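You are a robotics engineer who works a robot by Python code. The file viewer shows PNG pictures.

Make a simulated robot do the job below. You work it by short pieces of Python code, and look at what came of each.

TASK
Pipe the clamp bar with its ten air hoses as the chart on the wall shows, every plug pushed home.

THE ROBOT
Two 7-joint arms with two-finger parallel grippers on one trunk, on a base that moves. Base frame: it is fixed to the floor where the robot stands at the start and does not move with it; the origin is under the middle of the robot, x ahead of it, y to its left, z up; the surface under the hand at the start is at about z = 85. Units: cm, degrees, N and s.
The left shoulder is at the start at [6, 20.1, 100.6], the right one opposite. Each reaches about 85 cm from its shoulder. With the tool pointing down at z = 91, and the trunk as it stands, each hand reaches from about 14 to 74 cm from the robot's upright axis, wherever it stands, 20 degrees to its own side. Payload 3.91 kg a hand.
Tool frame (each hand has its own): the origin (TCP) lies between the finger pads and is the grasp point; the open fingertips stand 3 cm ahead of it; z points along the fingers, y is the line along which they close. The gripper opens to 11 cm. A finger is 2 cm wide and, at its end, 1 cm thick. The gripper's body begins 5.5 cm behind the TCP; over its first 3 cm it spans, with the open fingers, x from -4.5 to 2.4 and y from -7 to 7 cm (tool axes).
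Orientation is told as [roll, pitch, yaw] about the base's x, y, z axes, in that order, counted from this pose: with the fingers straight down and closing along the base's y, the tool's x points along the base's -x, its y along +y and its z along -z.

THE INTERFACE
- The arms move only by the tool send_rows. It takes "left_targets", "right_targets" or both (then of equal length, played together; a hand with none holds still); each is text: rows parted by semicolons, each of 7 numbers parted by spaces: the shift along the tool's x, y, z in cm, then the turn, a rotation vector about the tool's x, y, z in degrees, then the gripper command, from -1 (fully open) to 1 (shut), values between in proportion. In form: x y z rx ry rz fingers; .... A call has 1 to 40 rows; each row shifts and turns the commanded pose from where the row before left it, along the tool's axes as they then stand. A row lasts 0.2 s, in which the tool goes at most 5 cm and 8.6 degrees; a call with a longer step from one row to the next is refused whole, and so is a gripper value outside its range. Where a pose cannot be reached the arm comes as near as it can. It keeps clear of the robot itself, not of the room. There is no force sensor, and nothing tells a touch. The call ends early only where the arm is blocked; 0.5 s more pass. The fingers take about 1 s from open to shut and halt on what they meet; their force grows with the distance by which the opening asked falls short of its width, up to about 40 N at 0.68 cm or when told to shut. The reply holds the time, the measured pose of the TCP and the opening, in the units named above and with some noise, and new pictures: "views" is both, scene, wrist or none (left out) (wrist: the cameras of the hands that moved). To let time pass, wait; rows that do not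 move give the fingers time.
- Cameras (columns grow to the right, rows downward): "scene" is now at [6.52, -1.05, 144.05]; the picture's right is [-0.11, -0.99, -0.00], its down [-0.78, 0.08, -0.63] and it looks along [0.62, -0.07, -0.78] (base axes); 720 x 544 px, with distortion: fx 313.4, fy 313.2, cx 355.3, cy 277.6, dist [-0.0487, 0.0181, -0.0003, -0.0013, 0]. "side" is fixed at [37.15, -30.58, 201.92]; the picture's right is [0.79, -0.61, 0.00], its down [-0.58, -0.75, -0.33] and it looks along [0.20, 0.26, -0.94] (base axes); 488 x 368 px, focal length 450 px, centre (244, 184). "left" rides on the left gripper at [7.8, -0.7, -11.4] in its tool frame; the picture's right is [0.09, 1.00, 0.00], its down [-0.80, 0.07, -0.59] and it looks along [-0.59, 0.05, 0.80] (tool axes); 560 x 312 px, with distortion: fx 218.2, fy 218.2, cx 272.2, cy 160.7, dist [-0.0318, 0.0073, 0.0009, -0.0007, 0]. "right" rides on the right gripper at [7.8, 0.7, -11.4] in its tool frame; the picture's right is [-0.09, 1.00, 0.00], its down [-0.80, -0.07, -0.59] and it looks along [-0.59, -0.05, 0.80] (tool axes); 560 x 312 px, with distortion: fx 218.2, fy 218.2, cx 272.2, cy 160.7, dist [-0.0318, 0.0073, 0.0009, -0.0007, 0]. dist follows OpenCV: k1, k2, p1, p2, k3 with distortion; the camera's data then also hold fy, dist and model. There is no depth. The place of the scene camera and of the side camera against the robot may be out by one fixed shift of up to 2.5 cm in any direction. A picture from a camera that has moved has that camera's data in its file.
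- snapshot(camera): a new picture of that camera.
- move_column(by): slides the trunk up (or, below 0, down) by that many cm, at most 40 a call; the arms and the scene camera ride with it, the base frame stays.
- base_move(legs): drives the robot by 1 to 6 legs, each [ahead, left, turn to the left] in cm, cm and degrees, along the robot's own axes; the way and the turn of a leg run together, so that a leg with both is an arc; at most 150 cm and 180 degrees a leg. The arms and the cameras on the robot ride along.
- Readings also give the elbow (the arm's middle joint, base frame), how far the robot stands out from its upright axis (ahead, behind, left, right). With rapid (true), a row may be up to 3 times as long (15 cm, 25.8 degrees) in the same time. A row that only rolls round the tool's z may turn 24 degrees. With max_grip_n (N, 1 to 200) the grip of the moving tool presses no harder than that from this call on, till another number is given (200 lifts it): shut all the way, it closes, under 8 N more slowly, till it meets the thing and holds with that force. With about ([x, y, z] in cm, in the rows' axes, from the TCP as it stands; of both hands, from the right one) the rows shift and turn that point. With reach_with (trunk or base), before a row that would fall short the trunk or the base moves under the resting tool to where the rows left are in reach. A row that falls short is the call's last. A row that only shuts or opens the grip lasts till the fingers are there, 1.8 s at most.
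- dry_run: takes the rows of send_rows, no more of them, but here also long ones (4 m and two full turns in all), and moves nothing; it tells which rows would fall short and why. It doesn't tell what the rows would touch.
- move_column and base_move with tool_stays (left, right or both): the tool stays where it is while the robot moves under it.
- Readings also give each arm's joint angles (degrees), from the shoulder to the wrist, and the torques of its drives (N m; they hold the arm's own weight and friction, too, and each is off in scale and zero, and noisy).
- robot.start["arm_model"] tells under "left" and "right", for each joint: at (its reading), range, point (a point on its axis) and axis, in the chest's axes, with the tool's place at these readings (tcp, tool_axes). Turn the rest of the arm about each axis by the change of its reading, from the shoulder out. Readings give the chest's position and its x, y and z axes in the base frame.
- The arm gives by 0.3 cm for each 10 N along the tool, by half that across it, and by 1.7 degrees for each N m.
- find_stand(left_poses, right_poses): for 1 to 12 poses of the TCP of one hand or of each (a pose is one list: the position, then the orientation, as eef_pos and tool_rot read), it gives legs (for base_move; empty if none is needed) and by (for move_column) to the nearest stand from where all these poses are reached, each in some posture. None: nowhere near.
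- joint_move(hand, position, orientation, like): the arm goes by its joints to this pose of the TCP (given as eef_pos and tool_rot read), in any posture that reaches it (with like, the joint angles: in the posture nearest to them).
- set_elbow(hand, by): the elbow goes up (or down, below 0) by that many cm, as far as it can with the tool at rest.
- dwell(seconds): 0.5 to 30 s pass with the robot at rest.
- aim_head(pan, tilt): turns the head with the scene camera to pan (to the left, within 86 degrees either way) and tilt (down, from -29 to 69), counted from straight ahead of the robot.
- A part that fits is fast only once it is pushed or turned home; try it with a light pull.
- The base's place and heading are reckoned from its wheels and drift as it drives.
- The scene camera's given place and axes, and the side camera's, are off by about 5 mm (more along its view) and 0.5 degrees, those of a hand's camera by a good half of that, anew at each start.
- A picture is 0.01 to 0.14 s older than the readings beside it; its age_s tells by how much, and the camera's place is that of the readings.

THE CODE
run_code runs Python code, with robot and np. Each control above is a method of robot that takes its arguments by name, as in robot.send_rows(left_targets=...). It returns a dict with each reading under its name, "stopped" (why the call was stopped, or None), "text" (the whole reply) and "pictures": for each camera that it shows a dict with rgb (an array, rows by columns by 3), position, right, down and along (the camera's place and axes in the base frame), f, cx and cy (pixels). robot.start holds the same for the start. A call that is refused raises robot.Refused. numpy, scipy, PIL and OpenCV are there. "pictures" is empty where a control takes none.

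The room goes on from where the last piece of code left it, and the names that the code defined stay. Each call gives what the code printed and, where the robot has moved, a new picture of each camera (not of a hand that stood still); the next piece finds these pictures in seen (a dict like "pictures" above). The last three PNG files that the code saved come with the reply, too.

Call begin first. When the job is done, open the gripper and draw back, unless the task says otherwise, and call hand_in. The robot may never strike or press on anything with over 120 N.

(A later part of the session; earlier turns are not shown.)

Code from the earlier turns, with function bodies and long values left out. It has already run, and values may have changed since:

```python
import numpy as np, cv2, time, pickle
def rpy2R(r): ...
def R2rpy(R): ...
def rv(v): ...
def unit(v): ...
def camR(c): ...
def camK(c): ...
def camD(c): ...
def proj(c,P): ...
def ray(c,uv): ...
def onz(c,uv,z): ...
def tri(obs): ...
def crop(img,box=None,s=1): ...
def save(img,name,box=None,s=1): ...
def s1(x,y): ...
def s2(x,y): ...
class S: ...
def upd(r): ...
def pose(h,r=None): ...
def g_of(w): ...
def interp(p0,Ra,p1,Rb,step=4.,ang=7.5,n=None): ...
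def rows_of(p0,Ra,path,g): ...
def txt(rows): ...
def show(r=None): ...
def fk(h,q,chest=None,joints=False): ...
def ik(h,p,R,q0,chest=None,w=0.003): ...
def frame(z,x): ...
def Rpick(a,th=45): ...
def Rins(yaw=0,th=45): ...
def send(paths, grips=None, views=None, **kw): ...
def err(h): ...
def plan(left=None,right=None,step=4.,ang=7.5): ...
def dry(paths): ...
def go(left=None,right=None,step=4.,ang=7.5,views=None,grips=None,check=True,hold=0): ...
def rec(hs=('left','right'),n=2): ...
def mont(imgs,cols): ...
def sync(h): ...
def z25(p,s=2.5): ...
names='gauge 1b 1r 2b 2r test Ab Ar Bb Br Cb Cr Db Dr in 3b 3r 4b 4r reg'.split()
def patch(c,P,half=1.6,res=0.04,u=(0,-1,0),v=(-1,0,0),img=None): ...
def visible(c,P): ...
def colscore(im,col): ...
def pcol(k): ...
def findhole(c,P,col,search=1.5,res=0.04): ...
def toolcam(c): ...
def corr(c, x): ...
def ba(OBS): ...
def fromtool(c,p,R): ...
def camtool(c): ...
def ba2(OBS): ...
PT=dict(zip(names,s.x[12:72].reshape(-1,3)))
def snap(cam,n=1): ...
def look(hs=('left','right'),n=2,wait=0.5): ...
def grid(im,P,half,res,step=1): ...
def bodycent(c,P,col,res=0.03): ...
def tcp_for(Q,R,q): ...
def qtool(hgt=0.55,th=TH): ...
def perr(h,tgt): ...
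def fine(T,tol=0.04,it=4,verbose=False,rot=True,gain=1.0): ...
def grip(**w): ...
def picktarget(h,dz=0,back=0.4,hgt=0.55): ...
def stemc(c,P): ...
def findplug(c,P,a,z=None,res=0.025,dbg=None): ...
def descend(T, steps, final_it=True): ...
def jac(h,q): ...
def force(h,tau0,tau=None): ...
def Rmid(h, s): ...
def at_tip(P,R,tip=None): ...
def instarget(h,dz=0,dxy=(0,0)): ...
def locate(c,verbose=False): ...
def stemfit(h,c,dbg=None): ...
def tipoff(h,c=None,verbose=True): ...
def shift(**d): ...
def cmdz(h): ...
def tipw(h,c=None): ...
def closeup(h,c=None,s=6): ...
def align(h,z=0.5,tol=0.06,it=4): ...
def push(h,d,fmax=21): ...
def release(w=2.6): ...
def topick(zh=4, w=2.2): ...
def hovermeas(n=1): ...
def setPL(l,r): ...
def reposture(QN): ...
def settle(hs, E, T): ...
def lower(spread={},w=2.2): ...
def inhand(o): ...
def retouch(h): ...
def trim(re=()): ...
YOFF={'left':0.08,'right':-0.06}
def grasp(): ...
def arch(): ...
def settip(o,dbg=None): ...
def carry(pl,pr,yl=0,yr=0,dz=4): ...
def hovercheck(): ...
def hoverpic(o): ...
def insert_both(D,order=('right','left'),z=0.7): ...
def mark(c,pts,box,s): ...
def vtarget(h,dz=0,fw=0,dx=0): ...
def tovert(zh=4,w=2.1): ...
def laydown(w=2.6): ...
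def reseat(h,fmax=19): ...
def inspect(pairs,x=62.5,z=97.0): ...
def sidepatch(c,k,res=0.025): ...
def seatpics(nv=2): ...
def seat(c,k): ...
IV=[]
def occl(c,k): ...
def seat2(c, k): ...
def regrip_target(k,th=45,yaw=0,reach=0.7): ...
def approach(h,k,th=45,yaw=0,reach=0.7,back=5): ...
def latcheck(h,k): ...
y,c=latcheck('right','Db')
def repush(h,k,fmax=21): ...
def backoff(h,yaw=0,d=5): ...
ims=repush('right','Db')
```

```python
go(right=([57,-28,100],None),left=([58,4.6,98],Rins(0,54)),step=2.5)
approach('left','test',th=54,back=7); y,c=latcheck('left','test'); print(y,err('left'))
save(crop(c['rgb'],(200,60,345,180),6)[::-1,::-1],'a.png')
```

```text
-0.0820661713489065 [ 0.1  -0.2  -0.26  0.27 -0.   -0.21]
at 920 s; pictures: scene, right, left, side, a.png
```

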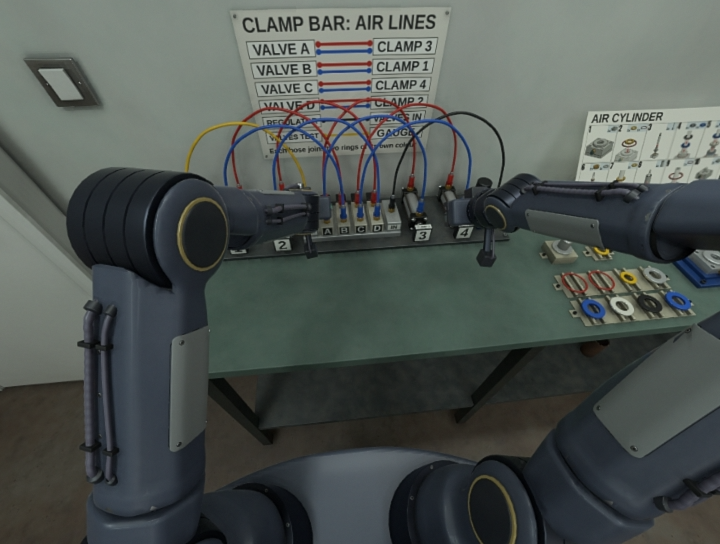

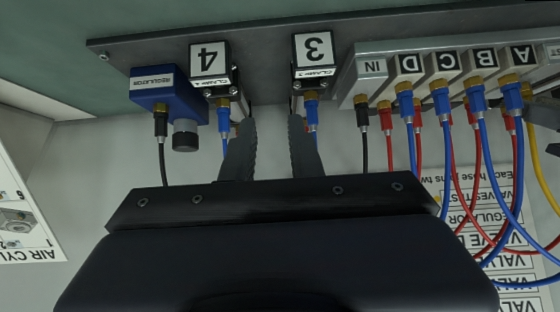

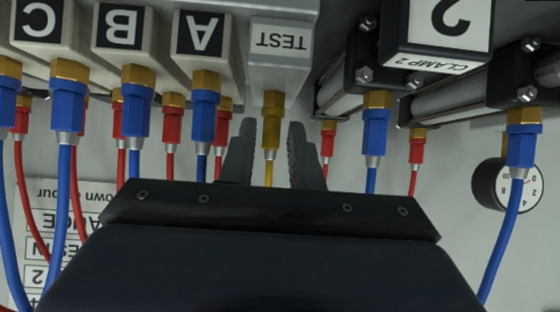

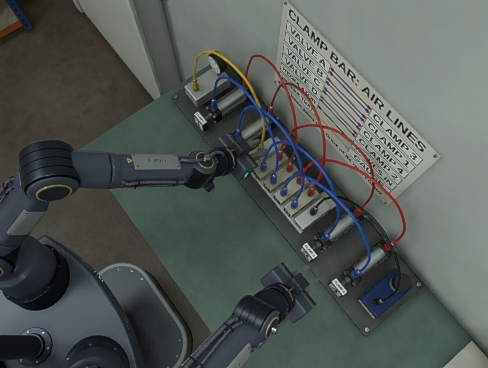

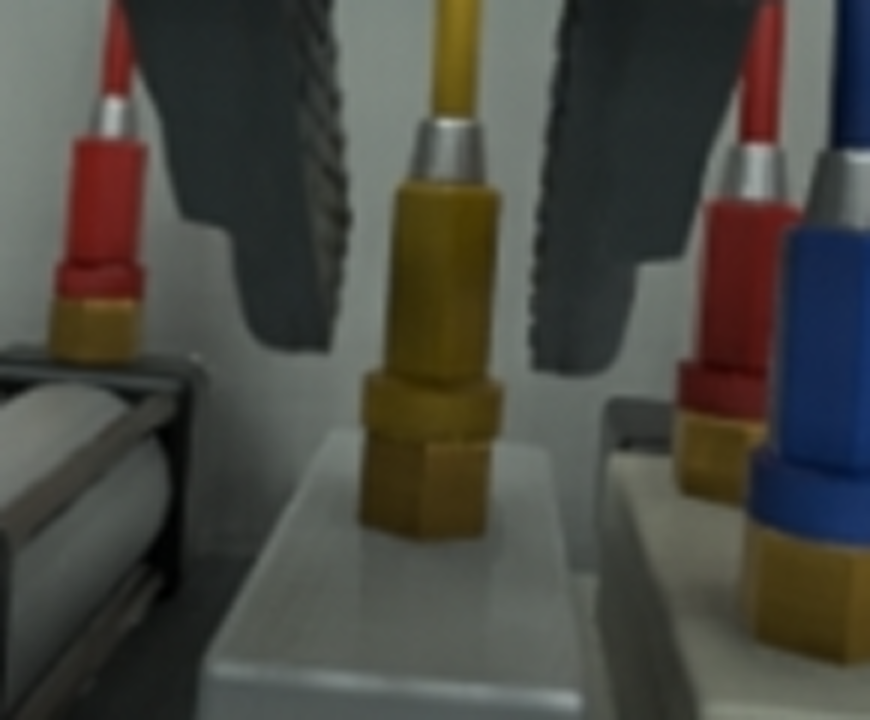

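```python
shift(left=[0,-0.04,0])
ims=repush('left','test'); backoff('left',d=8); save(mont(ims,3),'a.png',s=1.5)
```

```text
opening 1.31 [ 0.22 -0.19 -0.24]
[[0.0, 1.0, 4.0], [-2.0, 1.0, 10.0], [-3.0, 0.0, 14.0], [-2.0, -0.0, 15.0], [-2.0, 0.0, 20.0], [-3.0, 0.0, 25.0]]
[-2.61  1.05  5.  ]
test before [3.1  3.92] after [3.06 3.89]
at 929 s; pictures: scene, left, side, a.png
```

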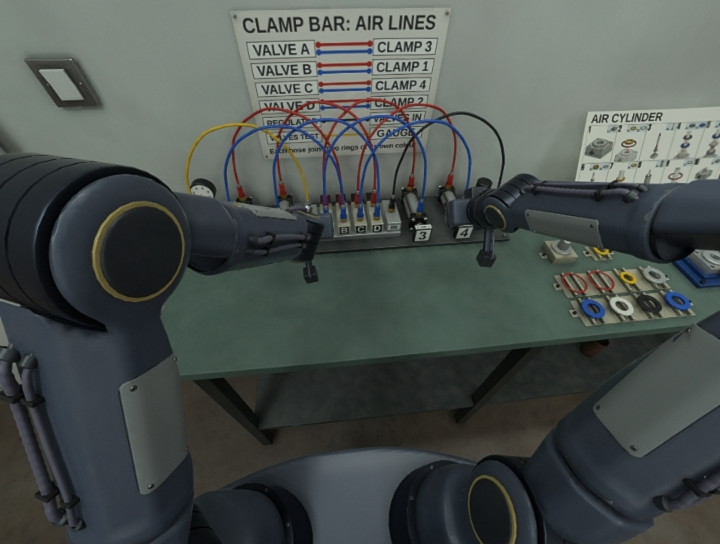

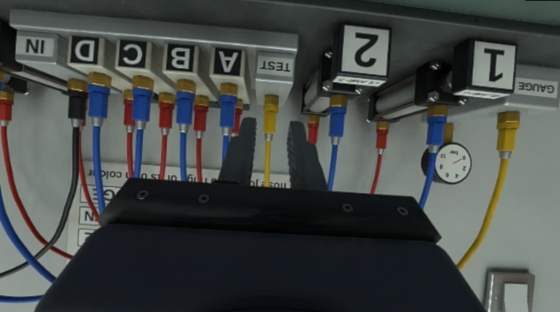

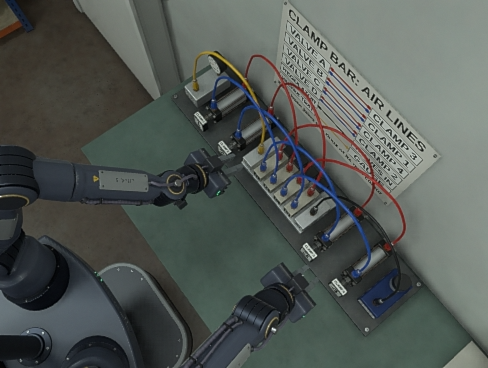

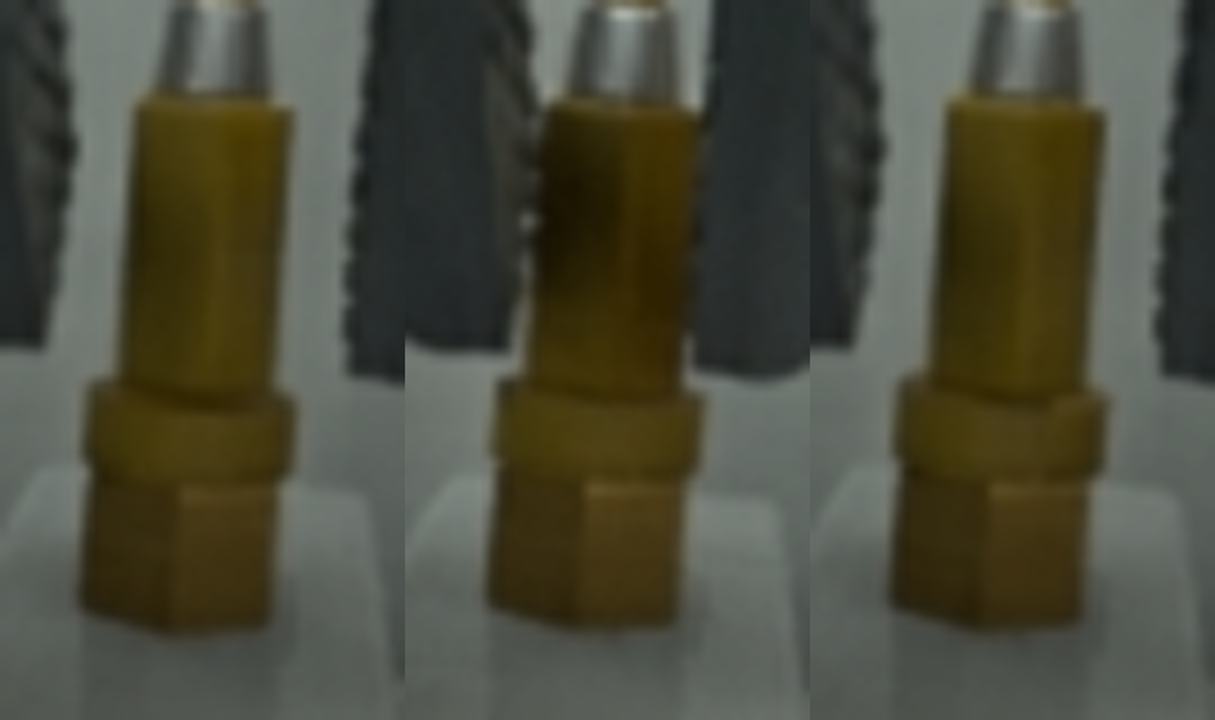

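```python
go(left=([55,24,101],Rins(0)),right=([56,-14,100],Rins(0,55)),step=2.5)
go(right=([58,-4,97.5],Rins(0,68)),step=2.5); show()
def regrip_target(k,th=45,yaw=0,reach=0.7):
    R=Rins(yaw,th); f=rv([0,0,yaw])@np.array([1.,0,0])
    c1=R@[-1,0,3.]; c2=R@[1,0,3.]
    p=PT[k]+f*reach-f*(c1@f); p[2]=PT[k][2]+0.7-c2[2]
    return p,R
def flat_in(h,k,backs):
    p,R=regrip_target(k,68,0,0.6); E=[err(h)]; t0=None
    for b in backs:
        e=np.mean(E[-4:],0); go(**{h:(p-[b,0,-min(b,4)*0.35]-e[:3],rv(-e[3:])@R)},step=0.8,hold=1); E.append(err(h))
        print(b,(pose(h)[0]-p).round(2),S.last[h+'_joint torques'])
flat_in('right','Br',[11,9,7.5,6,4.5])
c=look(('right',),3)['right']; save(crop(c['rgb'],(130,20,420,200),5)[::-1,::-1],'a.png')
```

```text
left [54.95, 24.0, 100.92] [0.2, -45.1, -0.1] open 2.32 q [-12.8, 14.8, -11.7, 109.6, -54.3, 16.4, 41.9]
right [58.1, -3.86, 97.08] [-0.3, -68.0, 0.0] open 2.37 q [-29.1, 40.6, -2.9, 110.8, -133.5, 46.5, 138.2]
t 933.6 chest [0.12, 0.13, 100.62]
11 [-10.94  -0.47   1.37] [-4.57, -12.92, 1.83, -4.62, -0.47, 0.68, -0.03]
9 [-9.08  0.19  1.52] [-5.09, -13.38, 1.77, -4.75, -0.34, 0.69, -0.07]
7.5 [-7.47  0.02  1.57] [-4.73, -13.12, 1.98, -5.21, -0.51, 0.59, -0.03]
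6 [-6.05  0.    1.43] [-4.77, -13.98, 1.89, -5.26, -0.5, 0.64, 0.0]
4.5 [-4.43  0.11  1.3 ] [-5.33, -14.49, 1.8, -5.24, -0.5, 0.67, 0.0]
at 939 s; pictures: scene, right, left, side, a.png
```

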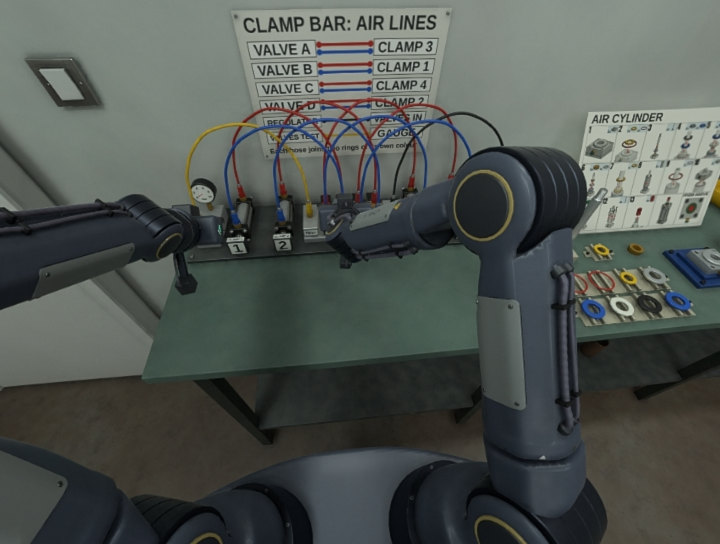

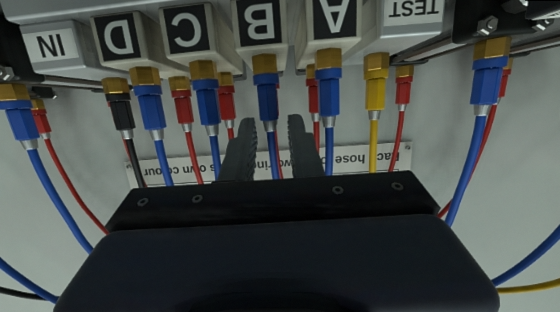

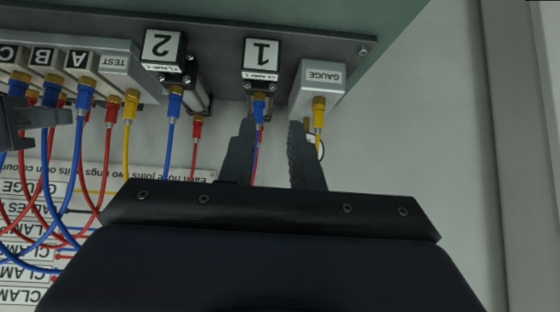

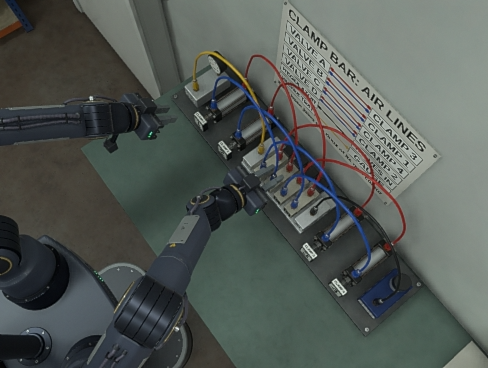

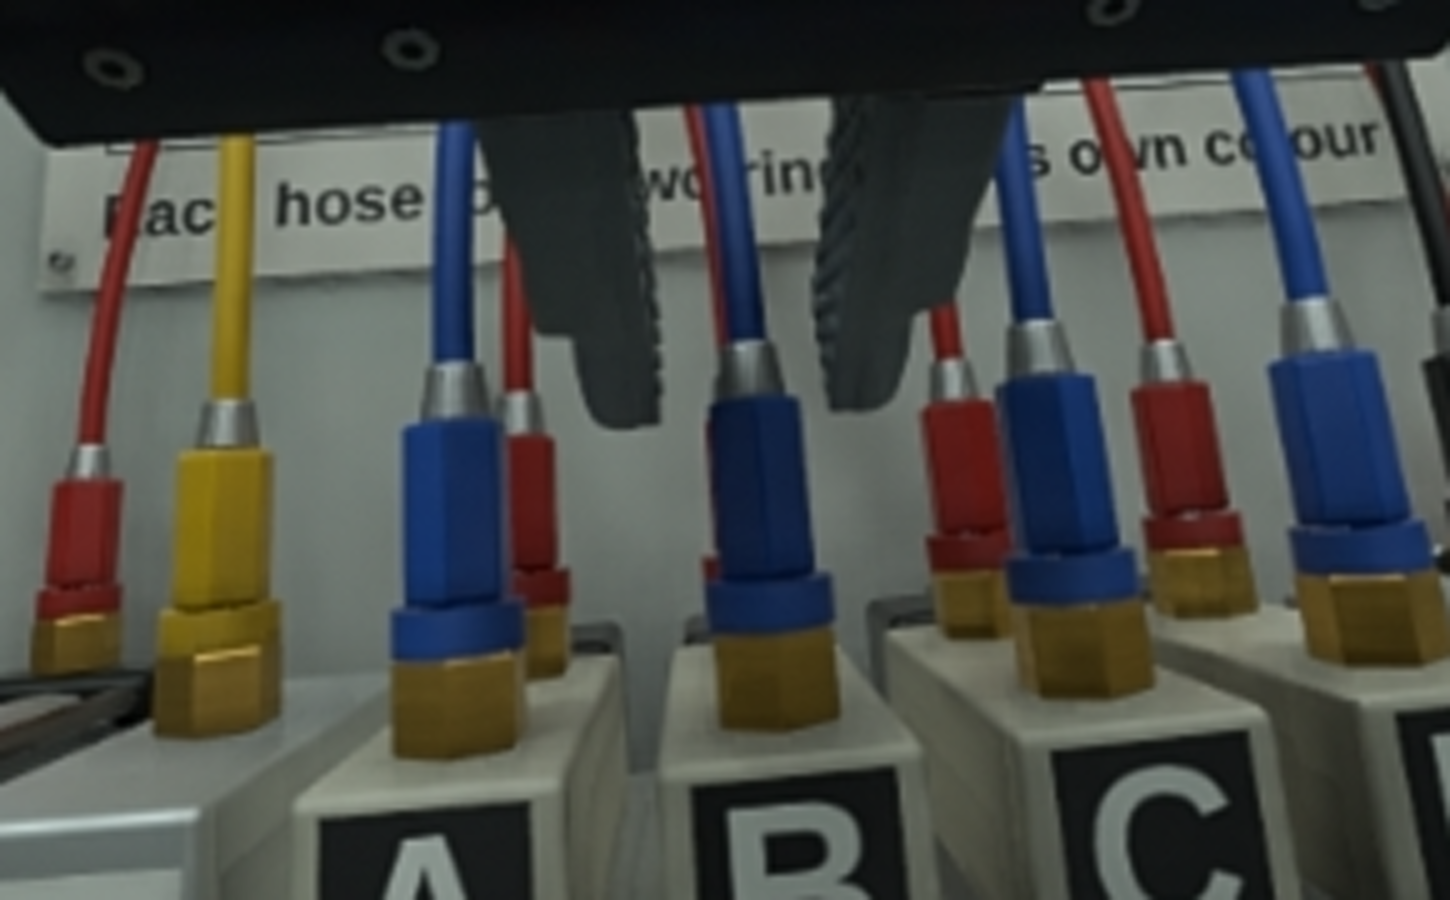

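```python
flat_in('right','Br',[3.2,2.0,1.0,0])
o=look(n=3); save(crop(o['right']['rgb'],(130,20,420,200),5)[::-1,::-1],'a.png'); save(crop(o['left']['rgb'],(0,40,200,260),4)[::-1,::-1],'b.png')
print(latcheck('right','Br')[0])
```

```text
3.2 [-3.31 -0.08  1.04] [-5.22, -14.57, 1.7, -5.48, -0.48, 0.56, -0.04]
2.0 [-1.96 -0.08  0.82] [-5.61, -15.51, 1.53, -5.64, -0.33, 0.52, -0.08]
1.0 [-0.97  0.    0.36] [-5.63, -15.91, 1.66, -5.5, -0.46, 0.61, 0.03]
0 [ 0.08 -0.21  0.07] [-5.49, -15.53, 1.71, -5.4, -0.45, 0.57, 0.01]
0.0
at 944 s; pictures: scene, right, side, a.png, b.png
```

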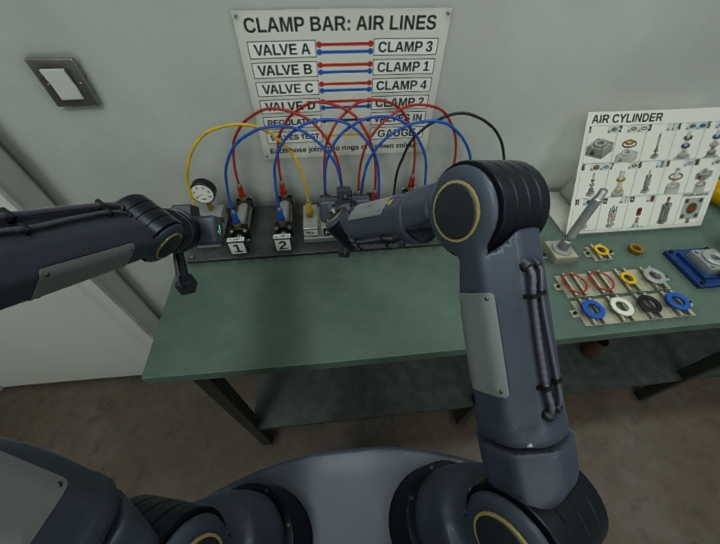

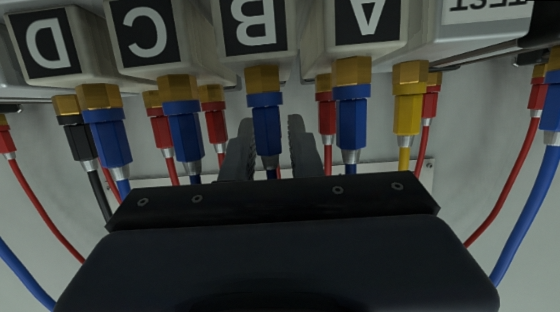

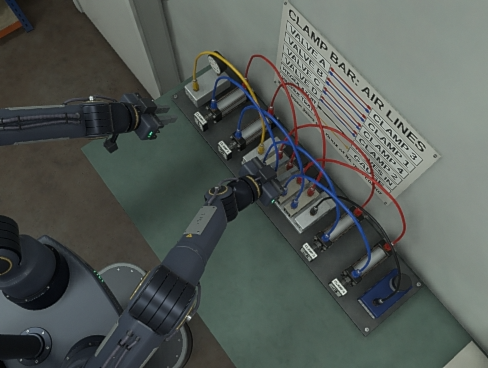

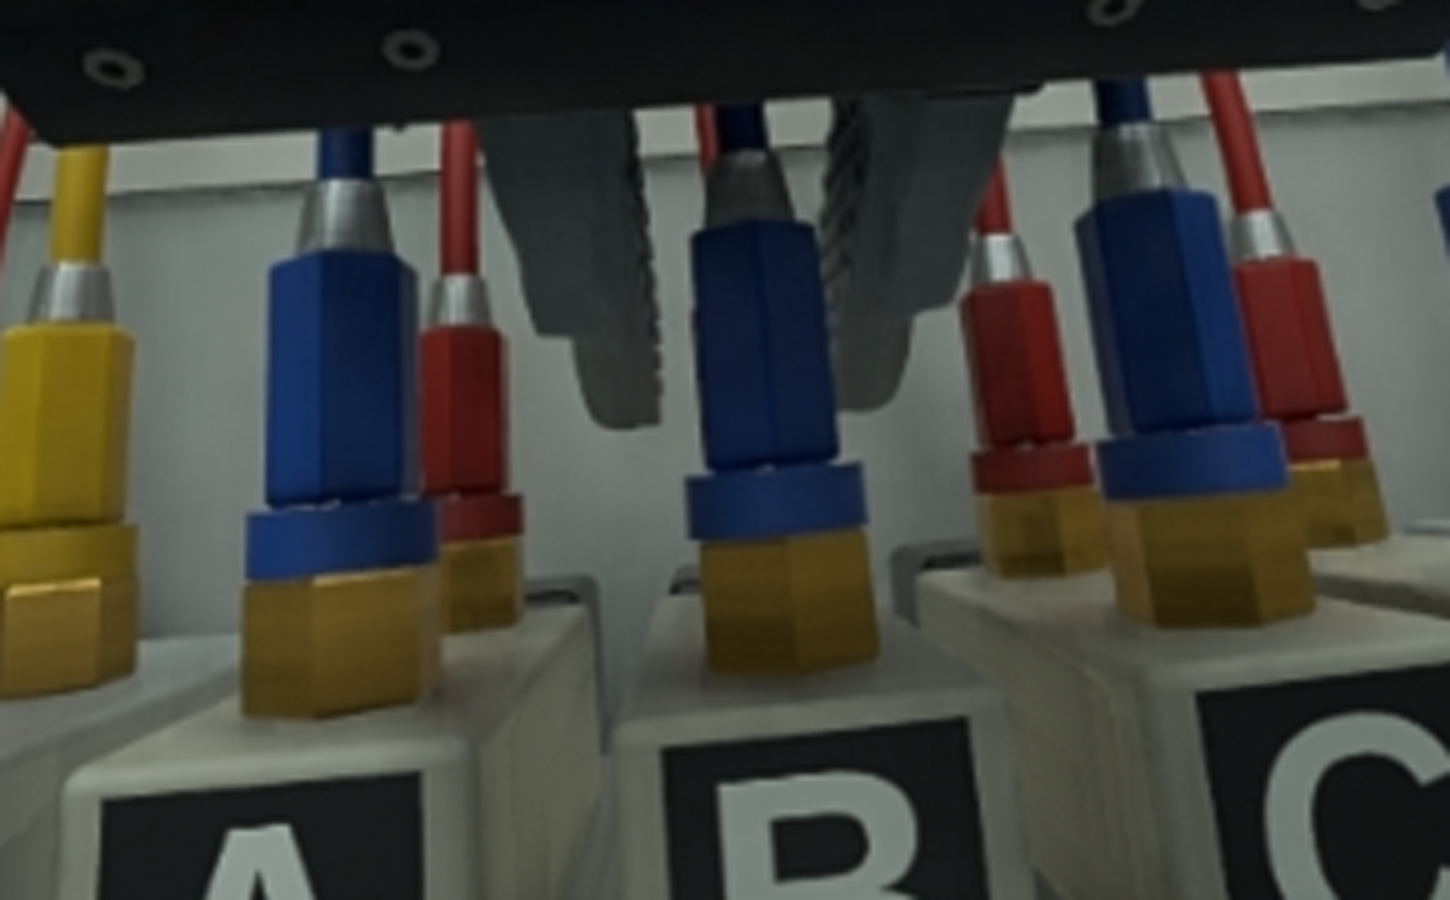

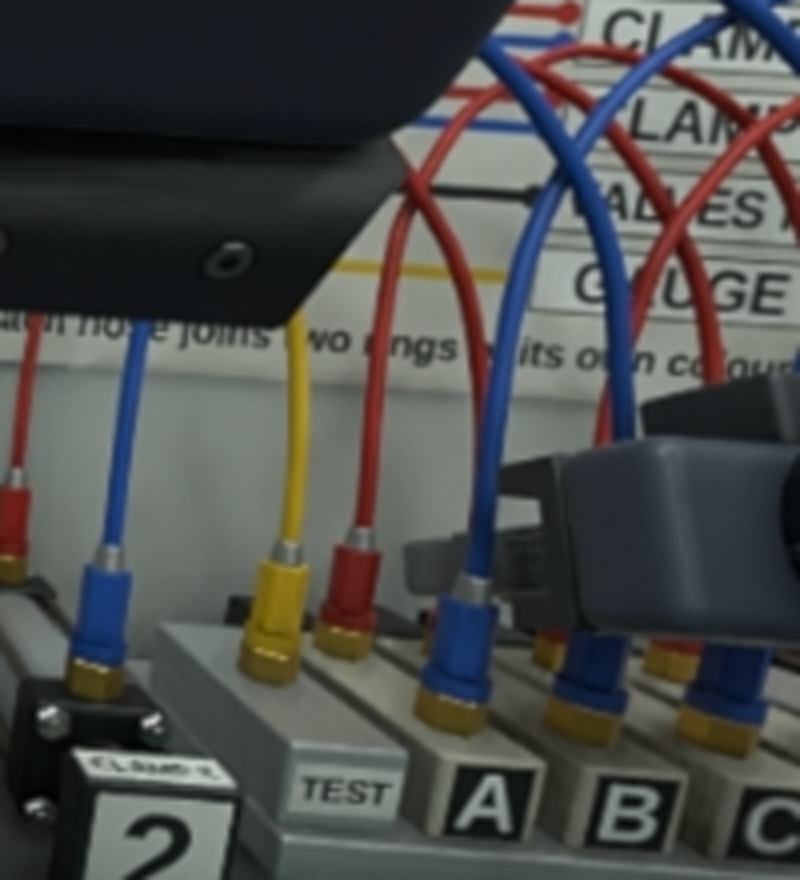

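```python
def flat_push(h,fmax=20):
    t0=np.array(S.last[h+'_joint torques']); grip(**{h:0}); print('opening',S.last[h+'_opening'],force(h,t0))
    assert 1.2<S.last[h+'_opening']<1.55
    z0=S.cmd[h][0][2]; log=[]
    for i in range(9):
        shift(**{h:[0,0,-0.25]}); F=force(h,t0); log.append((F.round().tolist(),round(pose(h)[0][2],2)))
        if F[2]>fmax: break
    im=crop(snap(h,2)['rgb'],(130,20,420,200),4)[::-1,::-1]; print(log)
    shift(**{h:[0,0,z0-0.25-S.cmd[h][0][2]]}); print(force(h,t0))
    grip(**{h:2.3}); shift(**{h:[0,0,0.25]})
    go(**{h:(S.cmd[h][0]+[-4,0,1.4],None)},step=0.8,check=False); go(**{h:(S.cmd[h][0]+[-6,0,0],None)},step=1.5,check=False)
    return im
save(flat_push('right'),'a.png')
```

```text
opening 1.32 [1.18 0.47 0.18]
[([-0.0, 1.0, 5.0], np.float64(94.96)), ([-1.0, 0.0, 8.0], np.float64(94.95)), ([0.0, 0.0, 10.0], np.float64(94.91)), ([0.0, -0.0, 15.0], np.float64(94.9)), ([0.0, -0.0, 18.0], np.float64(94.88)), ([-3.0, -1.0, 21.0], np.float64(94.87))]
[0.97 0.47 2.81]
at 953 s; pictures: scene, right, side, a.png
```

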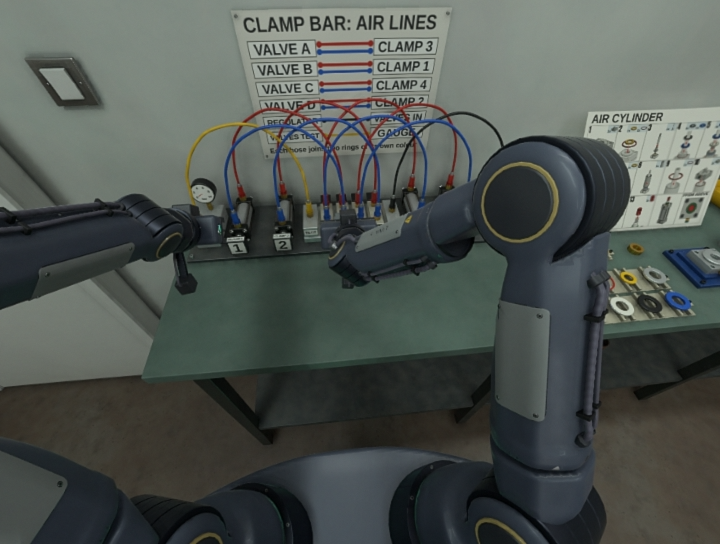

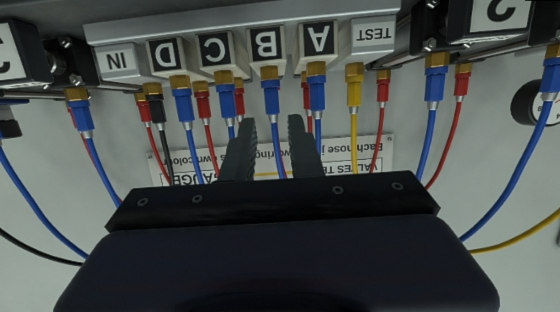

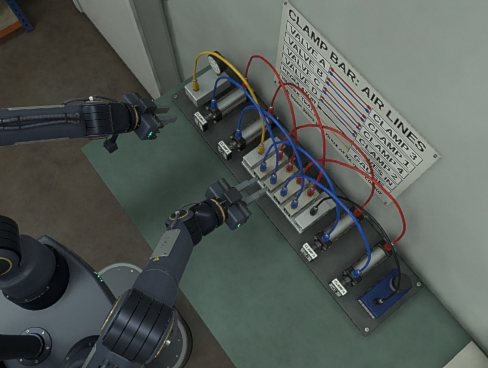

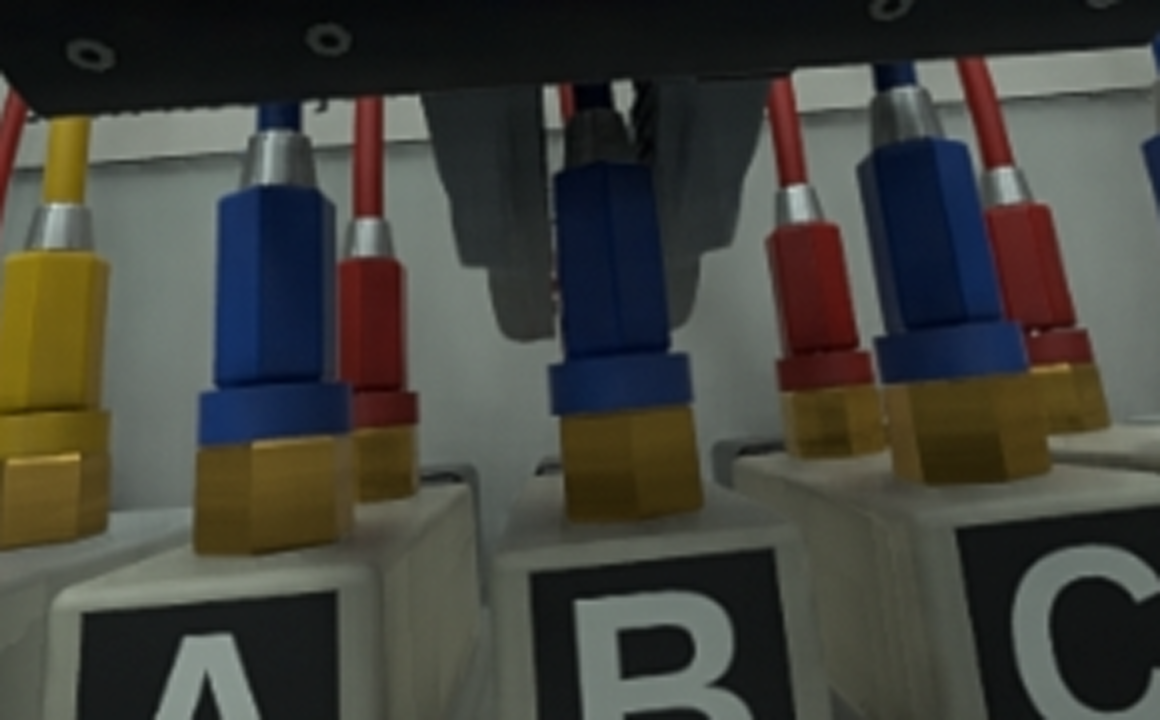

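```python
p,R=regrip_target('Dr',68,0,0.6)
go(right=(p+[-10.5,0,1.7],R),step=2)
flat_in('right','Dr',[9,7.5,6,4.5,3.2,2.0,1.0,0])
o=look(('right',),n=3); save(crop(o['right']['rgb'],(130,20,420,200),4)[::-1,::-1],'b.png')
e=pose('right')[0]-p; assert abs(e[1])<0.3,e
save(flat_push('right'),'a.png')
```

```text
9 [-8.98  0.1   1.42] [-4.57, -12.58, 1.81, -5.06, -0.22, 0.64, -0.08]
7.5 [-7.57  0.11  1.3 ] [-4.19, -12.62, 2.17, -5.13, -0.4, 0.61, -0.02]
6 [-6.1  -0.04  1.35] [-5.24, -13.42, 2.01, -4.82, -0.27, 0.75, -0.06]
4.5 [-4.58 -0.02  1.35] [-5.6, -13.49, 1.83, -5.21, -0.28, 0.75, -0.02]
3.2 [-3.3   0.05  1.18] [-5.64, -13.49, 1.67, -5.46, -0.19, 0.62, -0.1]
2.0 [-1.94 -0.03  0.78] [-5.04, -14.38, 1.75, -5.29, -0.24, 0.54, -0.08]
1.0 [-0.99 -0.05  0.38] [-5.52, -14.81, 1.78, -5.44, -0.26, 0.61, -0.04]
0 [-0.04  0.05  0.04] [-5.51, -15.47, 1.55, -5.56, -0.19, 0.63, -0.07]
opening 1.36 [-1.04 -0.59  0.05]
[([-3.0, -1.0, 6.0], np.float64(94.96)), ([-3.0, -0.0, 9.0], np.float64(94.95)), ([-4.0, -1.0, 12.0], np.float64(95.02)), ([-4.0, -2.0, 16.0], np.float64(95.0)), ([-3.0, -1.0, 19.0], np.float64(94.99)), ([-4.0, -0.0, 23.0], np.float64(94.9))]
[-1.13 -0.37  2.76]
at 971 s; pictures: scene, right, side, b.png, a.png
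```

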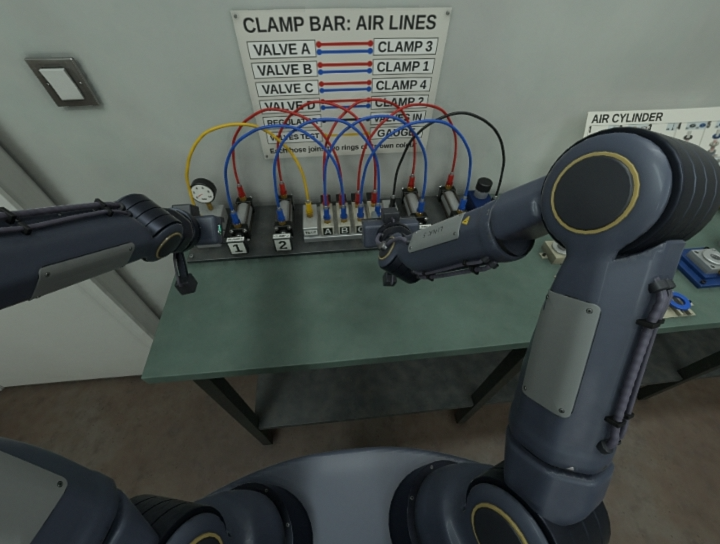

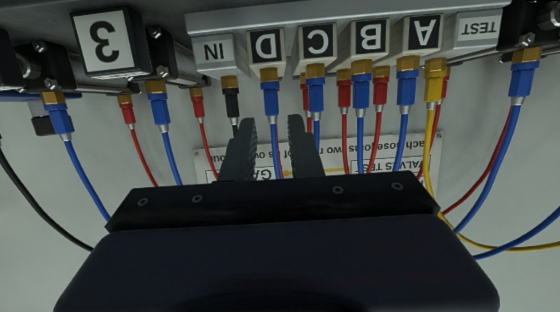

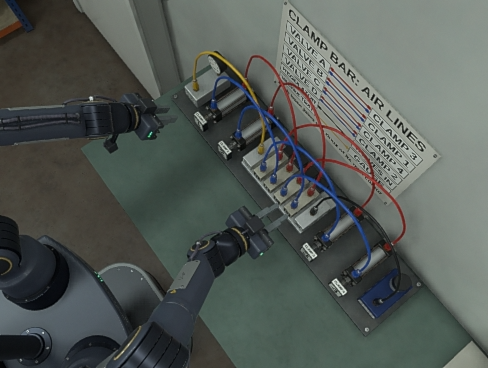

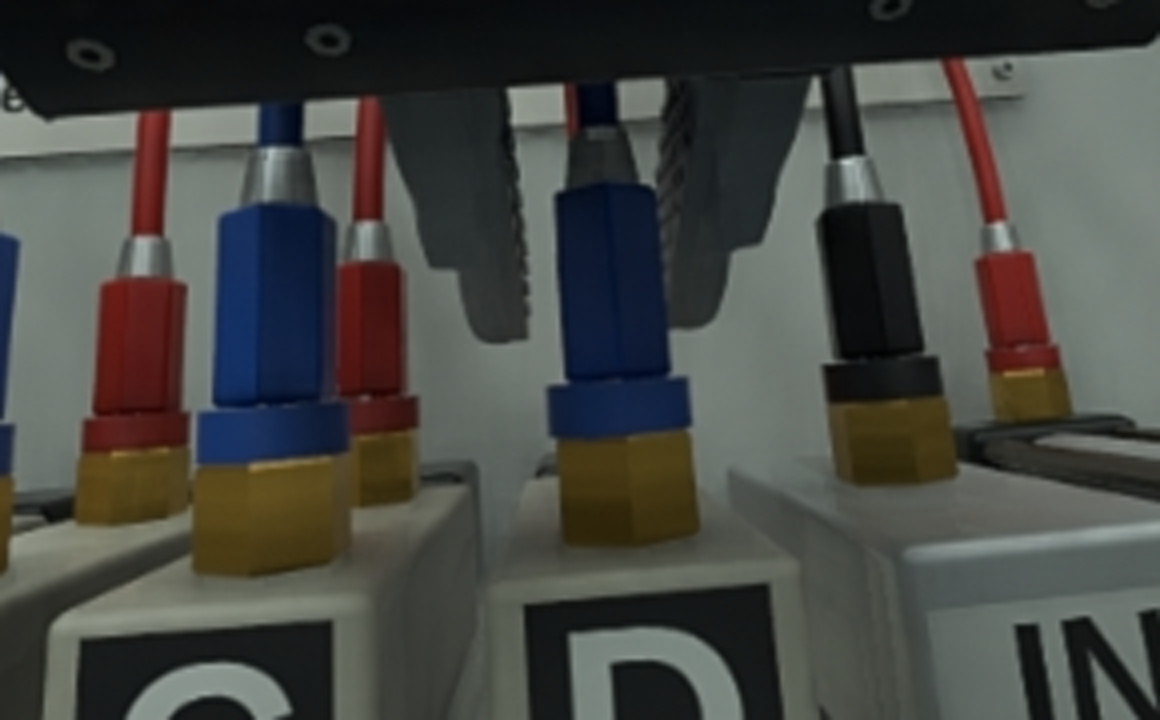

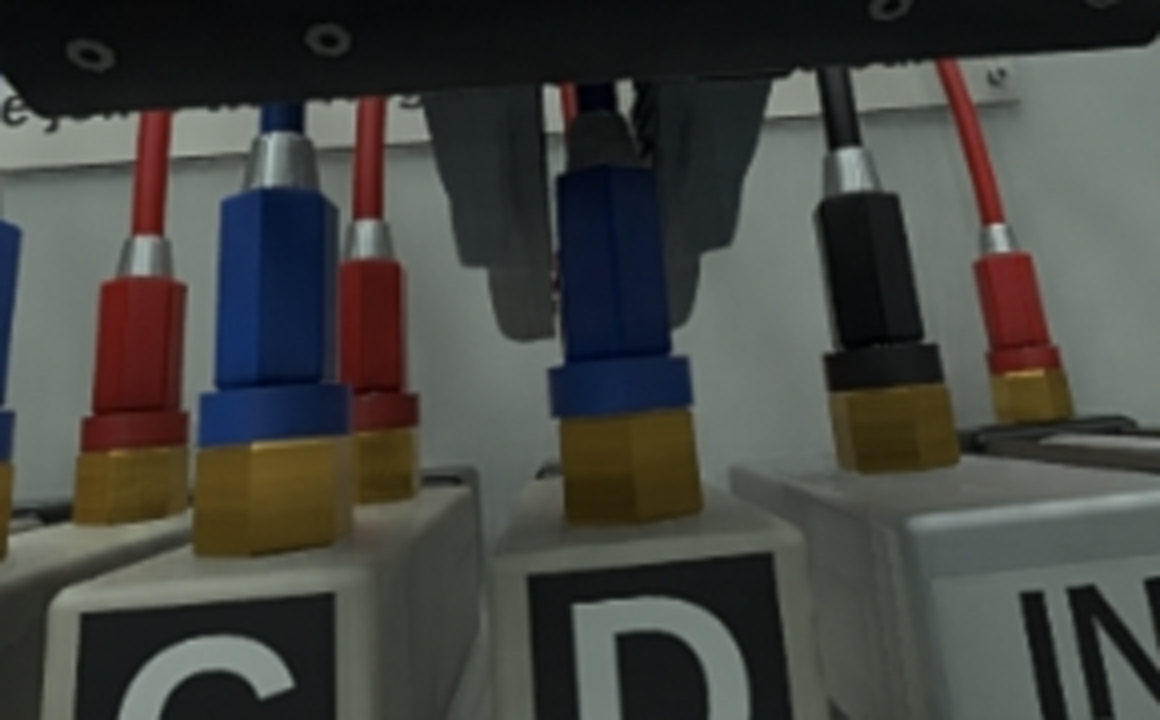

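```python
go(right=([58,-18,98],Rins(0)),left=([58,24,98],Rins(0)),step=2.5)
grip(left=0.2,right=0.2); IV=[]
inspect([(26,-10.2),(18,-14.4),(10.6,-18.6),(6.4,-22.6),(2.2,-29),(15,-38.5)],x=62,z=96.5)
ims=[]
for k in names:
    cs=sorted([c for c in IV if not occl(c,k)],key=lambda c:np.linalg.norm(c['position']-PT[k]))[:4]
    v=np.array([seat2(c,k) for c in cs]); print(k,len(cs),np.median(v,0) if len(cs) else None)
    im=np.clip(sidepatch(cs[0],k)*1.35,0,255).astype(np.uint8) if cs else np.zeros((241,111,3),np.uint8)
    cv2.putText(im,k,(2,14),0,0.5,(255,255,255)); ims.append(im)
save(mont(ims,10),'a.png',s=1.4)
```

```text
gauge 4 [3.09 3.94]
1b 4 [3.07 3.93]
1r 4 [3.04 3.9 ]
2b 4 [3.08 3.94]
2r 3 [3.06 3.91]
test 4 [3.07 3.91]
Ab 4 [3.09 3.95]
Ar 4 [3.02 3.9 ]
Bb 4 [3.13 3.97]
Br 2 [3.03 3.87]
Cb 4 [3.1  3.95]
Cr 2 [3.07 3.9 ]
Db 4 [3.11 3.95]
Dr 2 [3.05 3.89]
in 4 [3.06 3.9 ]
3b 4 [3.07 3.93]
3r 4 [3.04 3.89]
4b 4 [3.1  3.94]
4r 4 [2.99 3.82]
reg 4 [3.09 3.9 ]
at 986 s; pictures: scene, right, left, side, a.png
```

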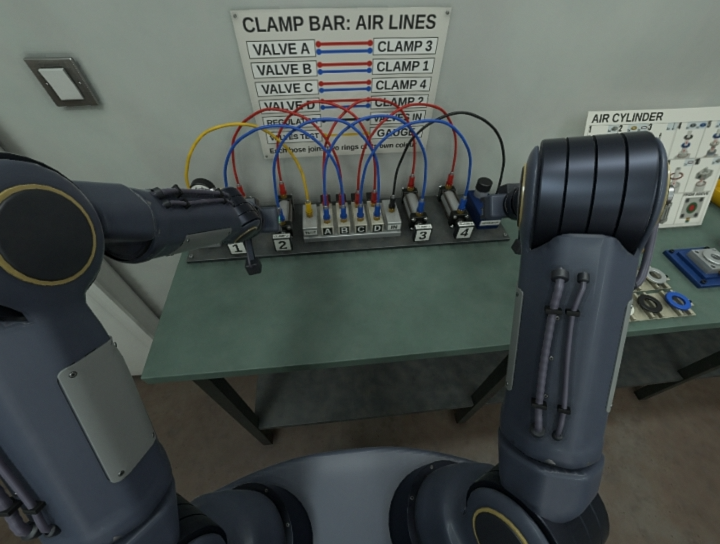

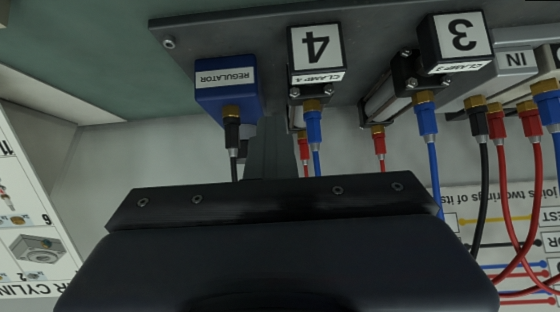

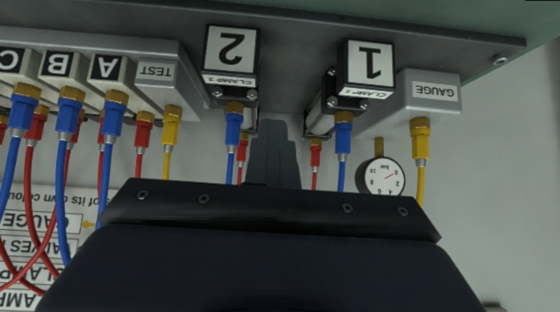

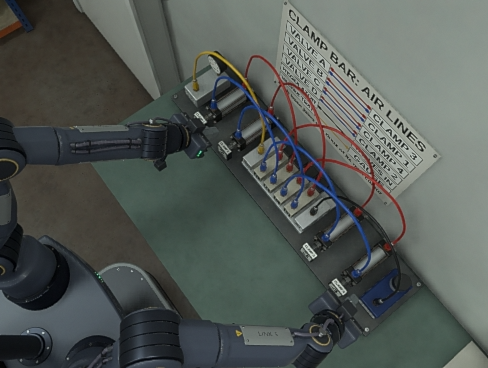

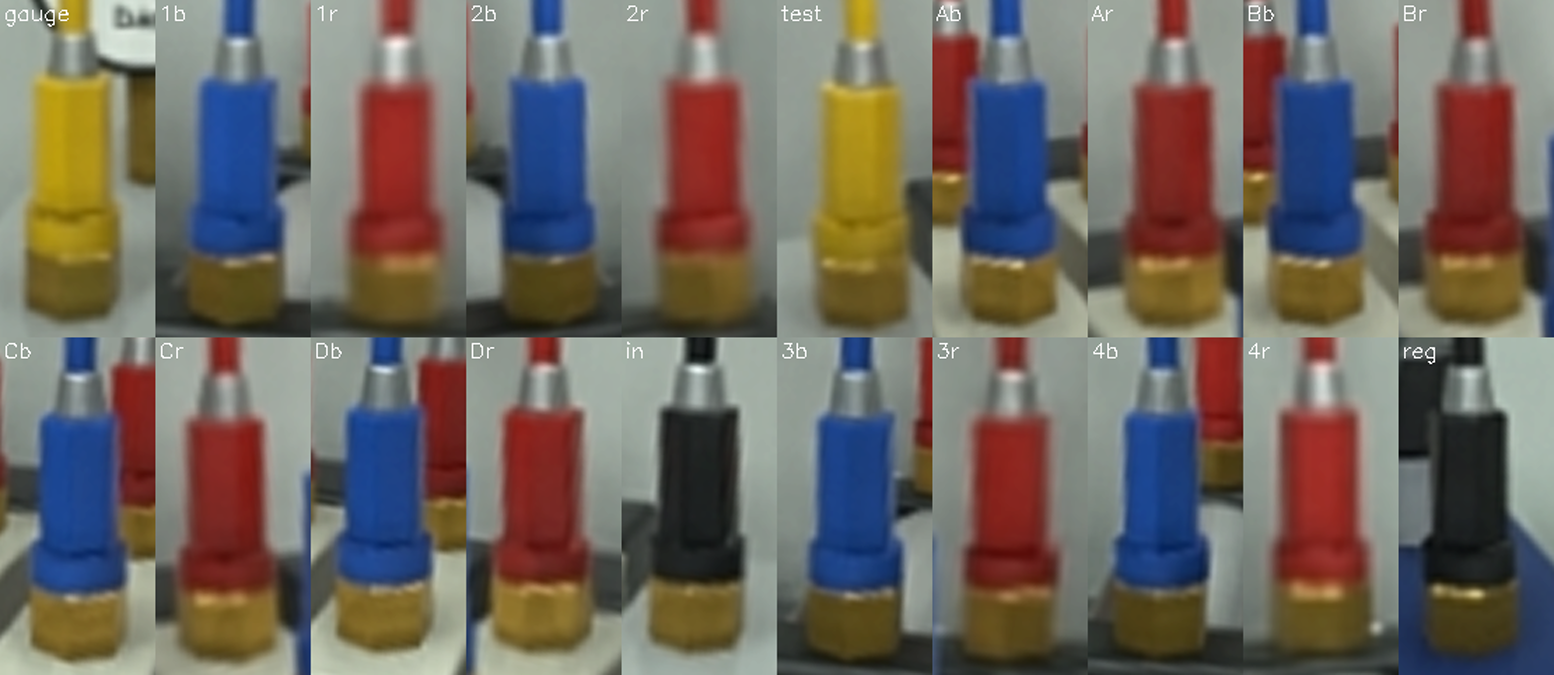

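```python
go(left=([54,20,103],None),right=([54,-34,103],None),step=2.5)
go(left=([42,30,110],rpy2R([0,-10,0])),right=([42,-36,110],rpy2R([0,-10,0])),step=3,grips={'left':-1.,'right':-1.})
upd(robot.dwell(seconds=5)); show()
c=snap('scene',4); save(c['rgb'],'a.png',(170,0,530,280),4)
c=snap('side',4); save(c['rgb'],'b.png',(160,0,460,340),3.5)
```

```text
left [41.95, 29.82, 109.78] [0.1, -10.2, 0.0] open 10.98 q [-15.7, 1.9, -14.1, 93.3, -20.5, 75.5, 3.4]
right [41.95, -35.91, 109.81] [-0.1, -10.0, -0.2] open 10.97 q [-55.6, 41.2, -110.4, 89.1, -145.7, -82.1, 128.6]
t 993.7 chest [0.11, -0.02, 100.62]
at 994 s; pictures: scene, right, left, side, a.png, b.png
```

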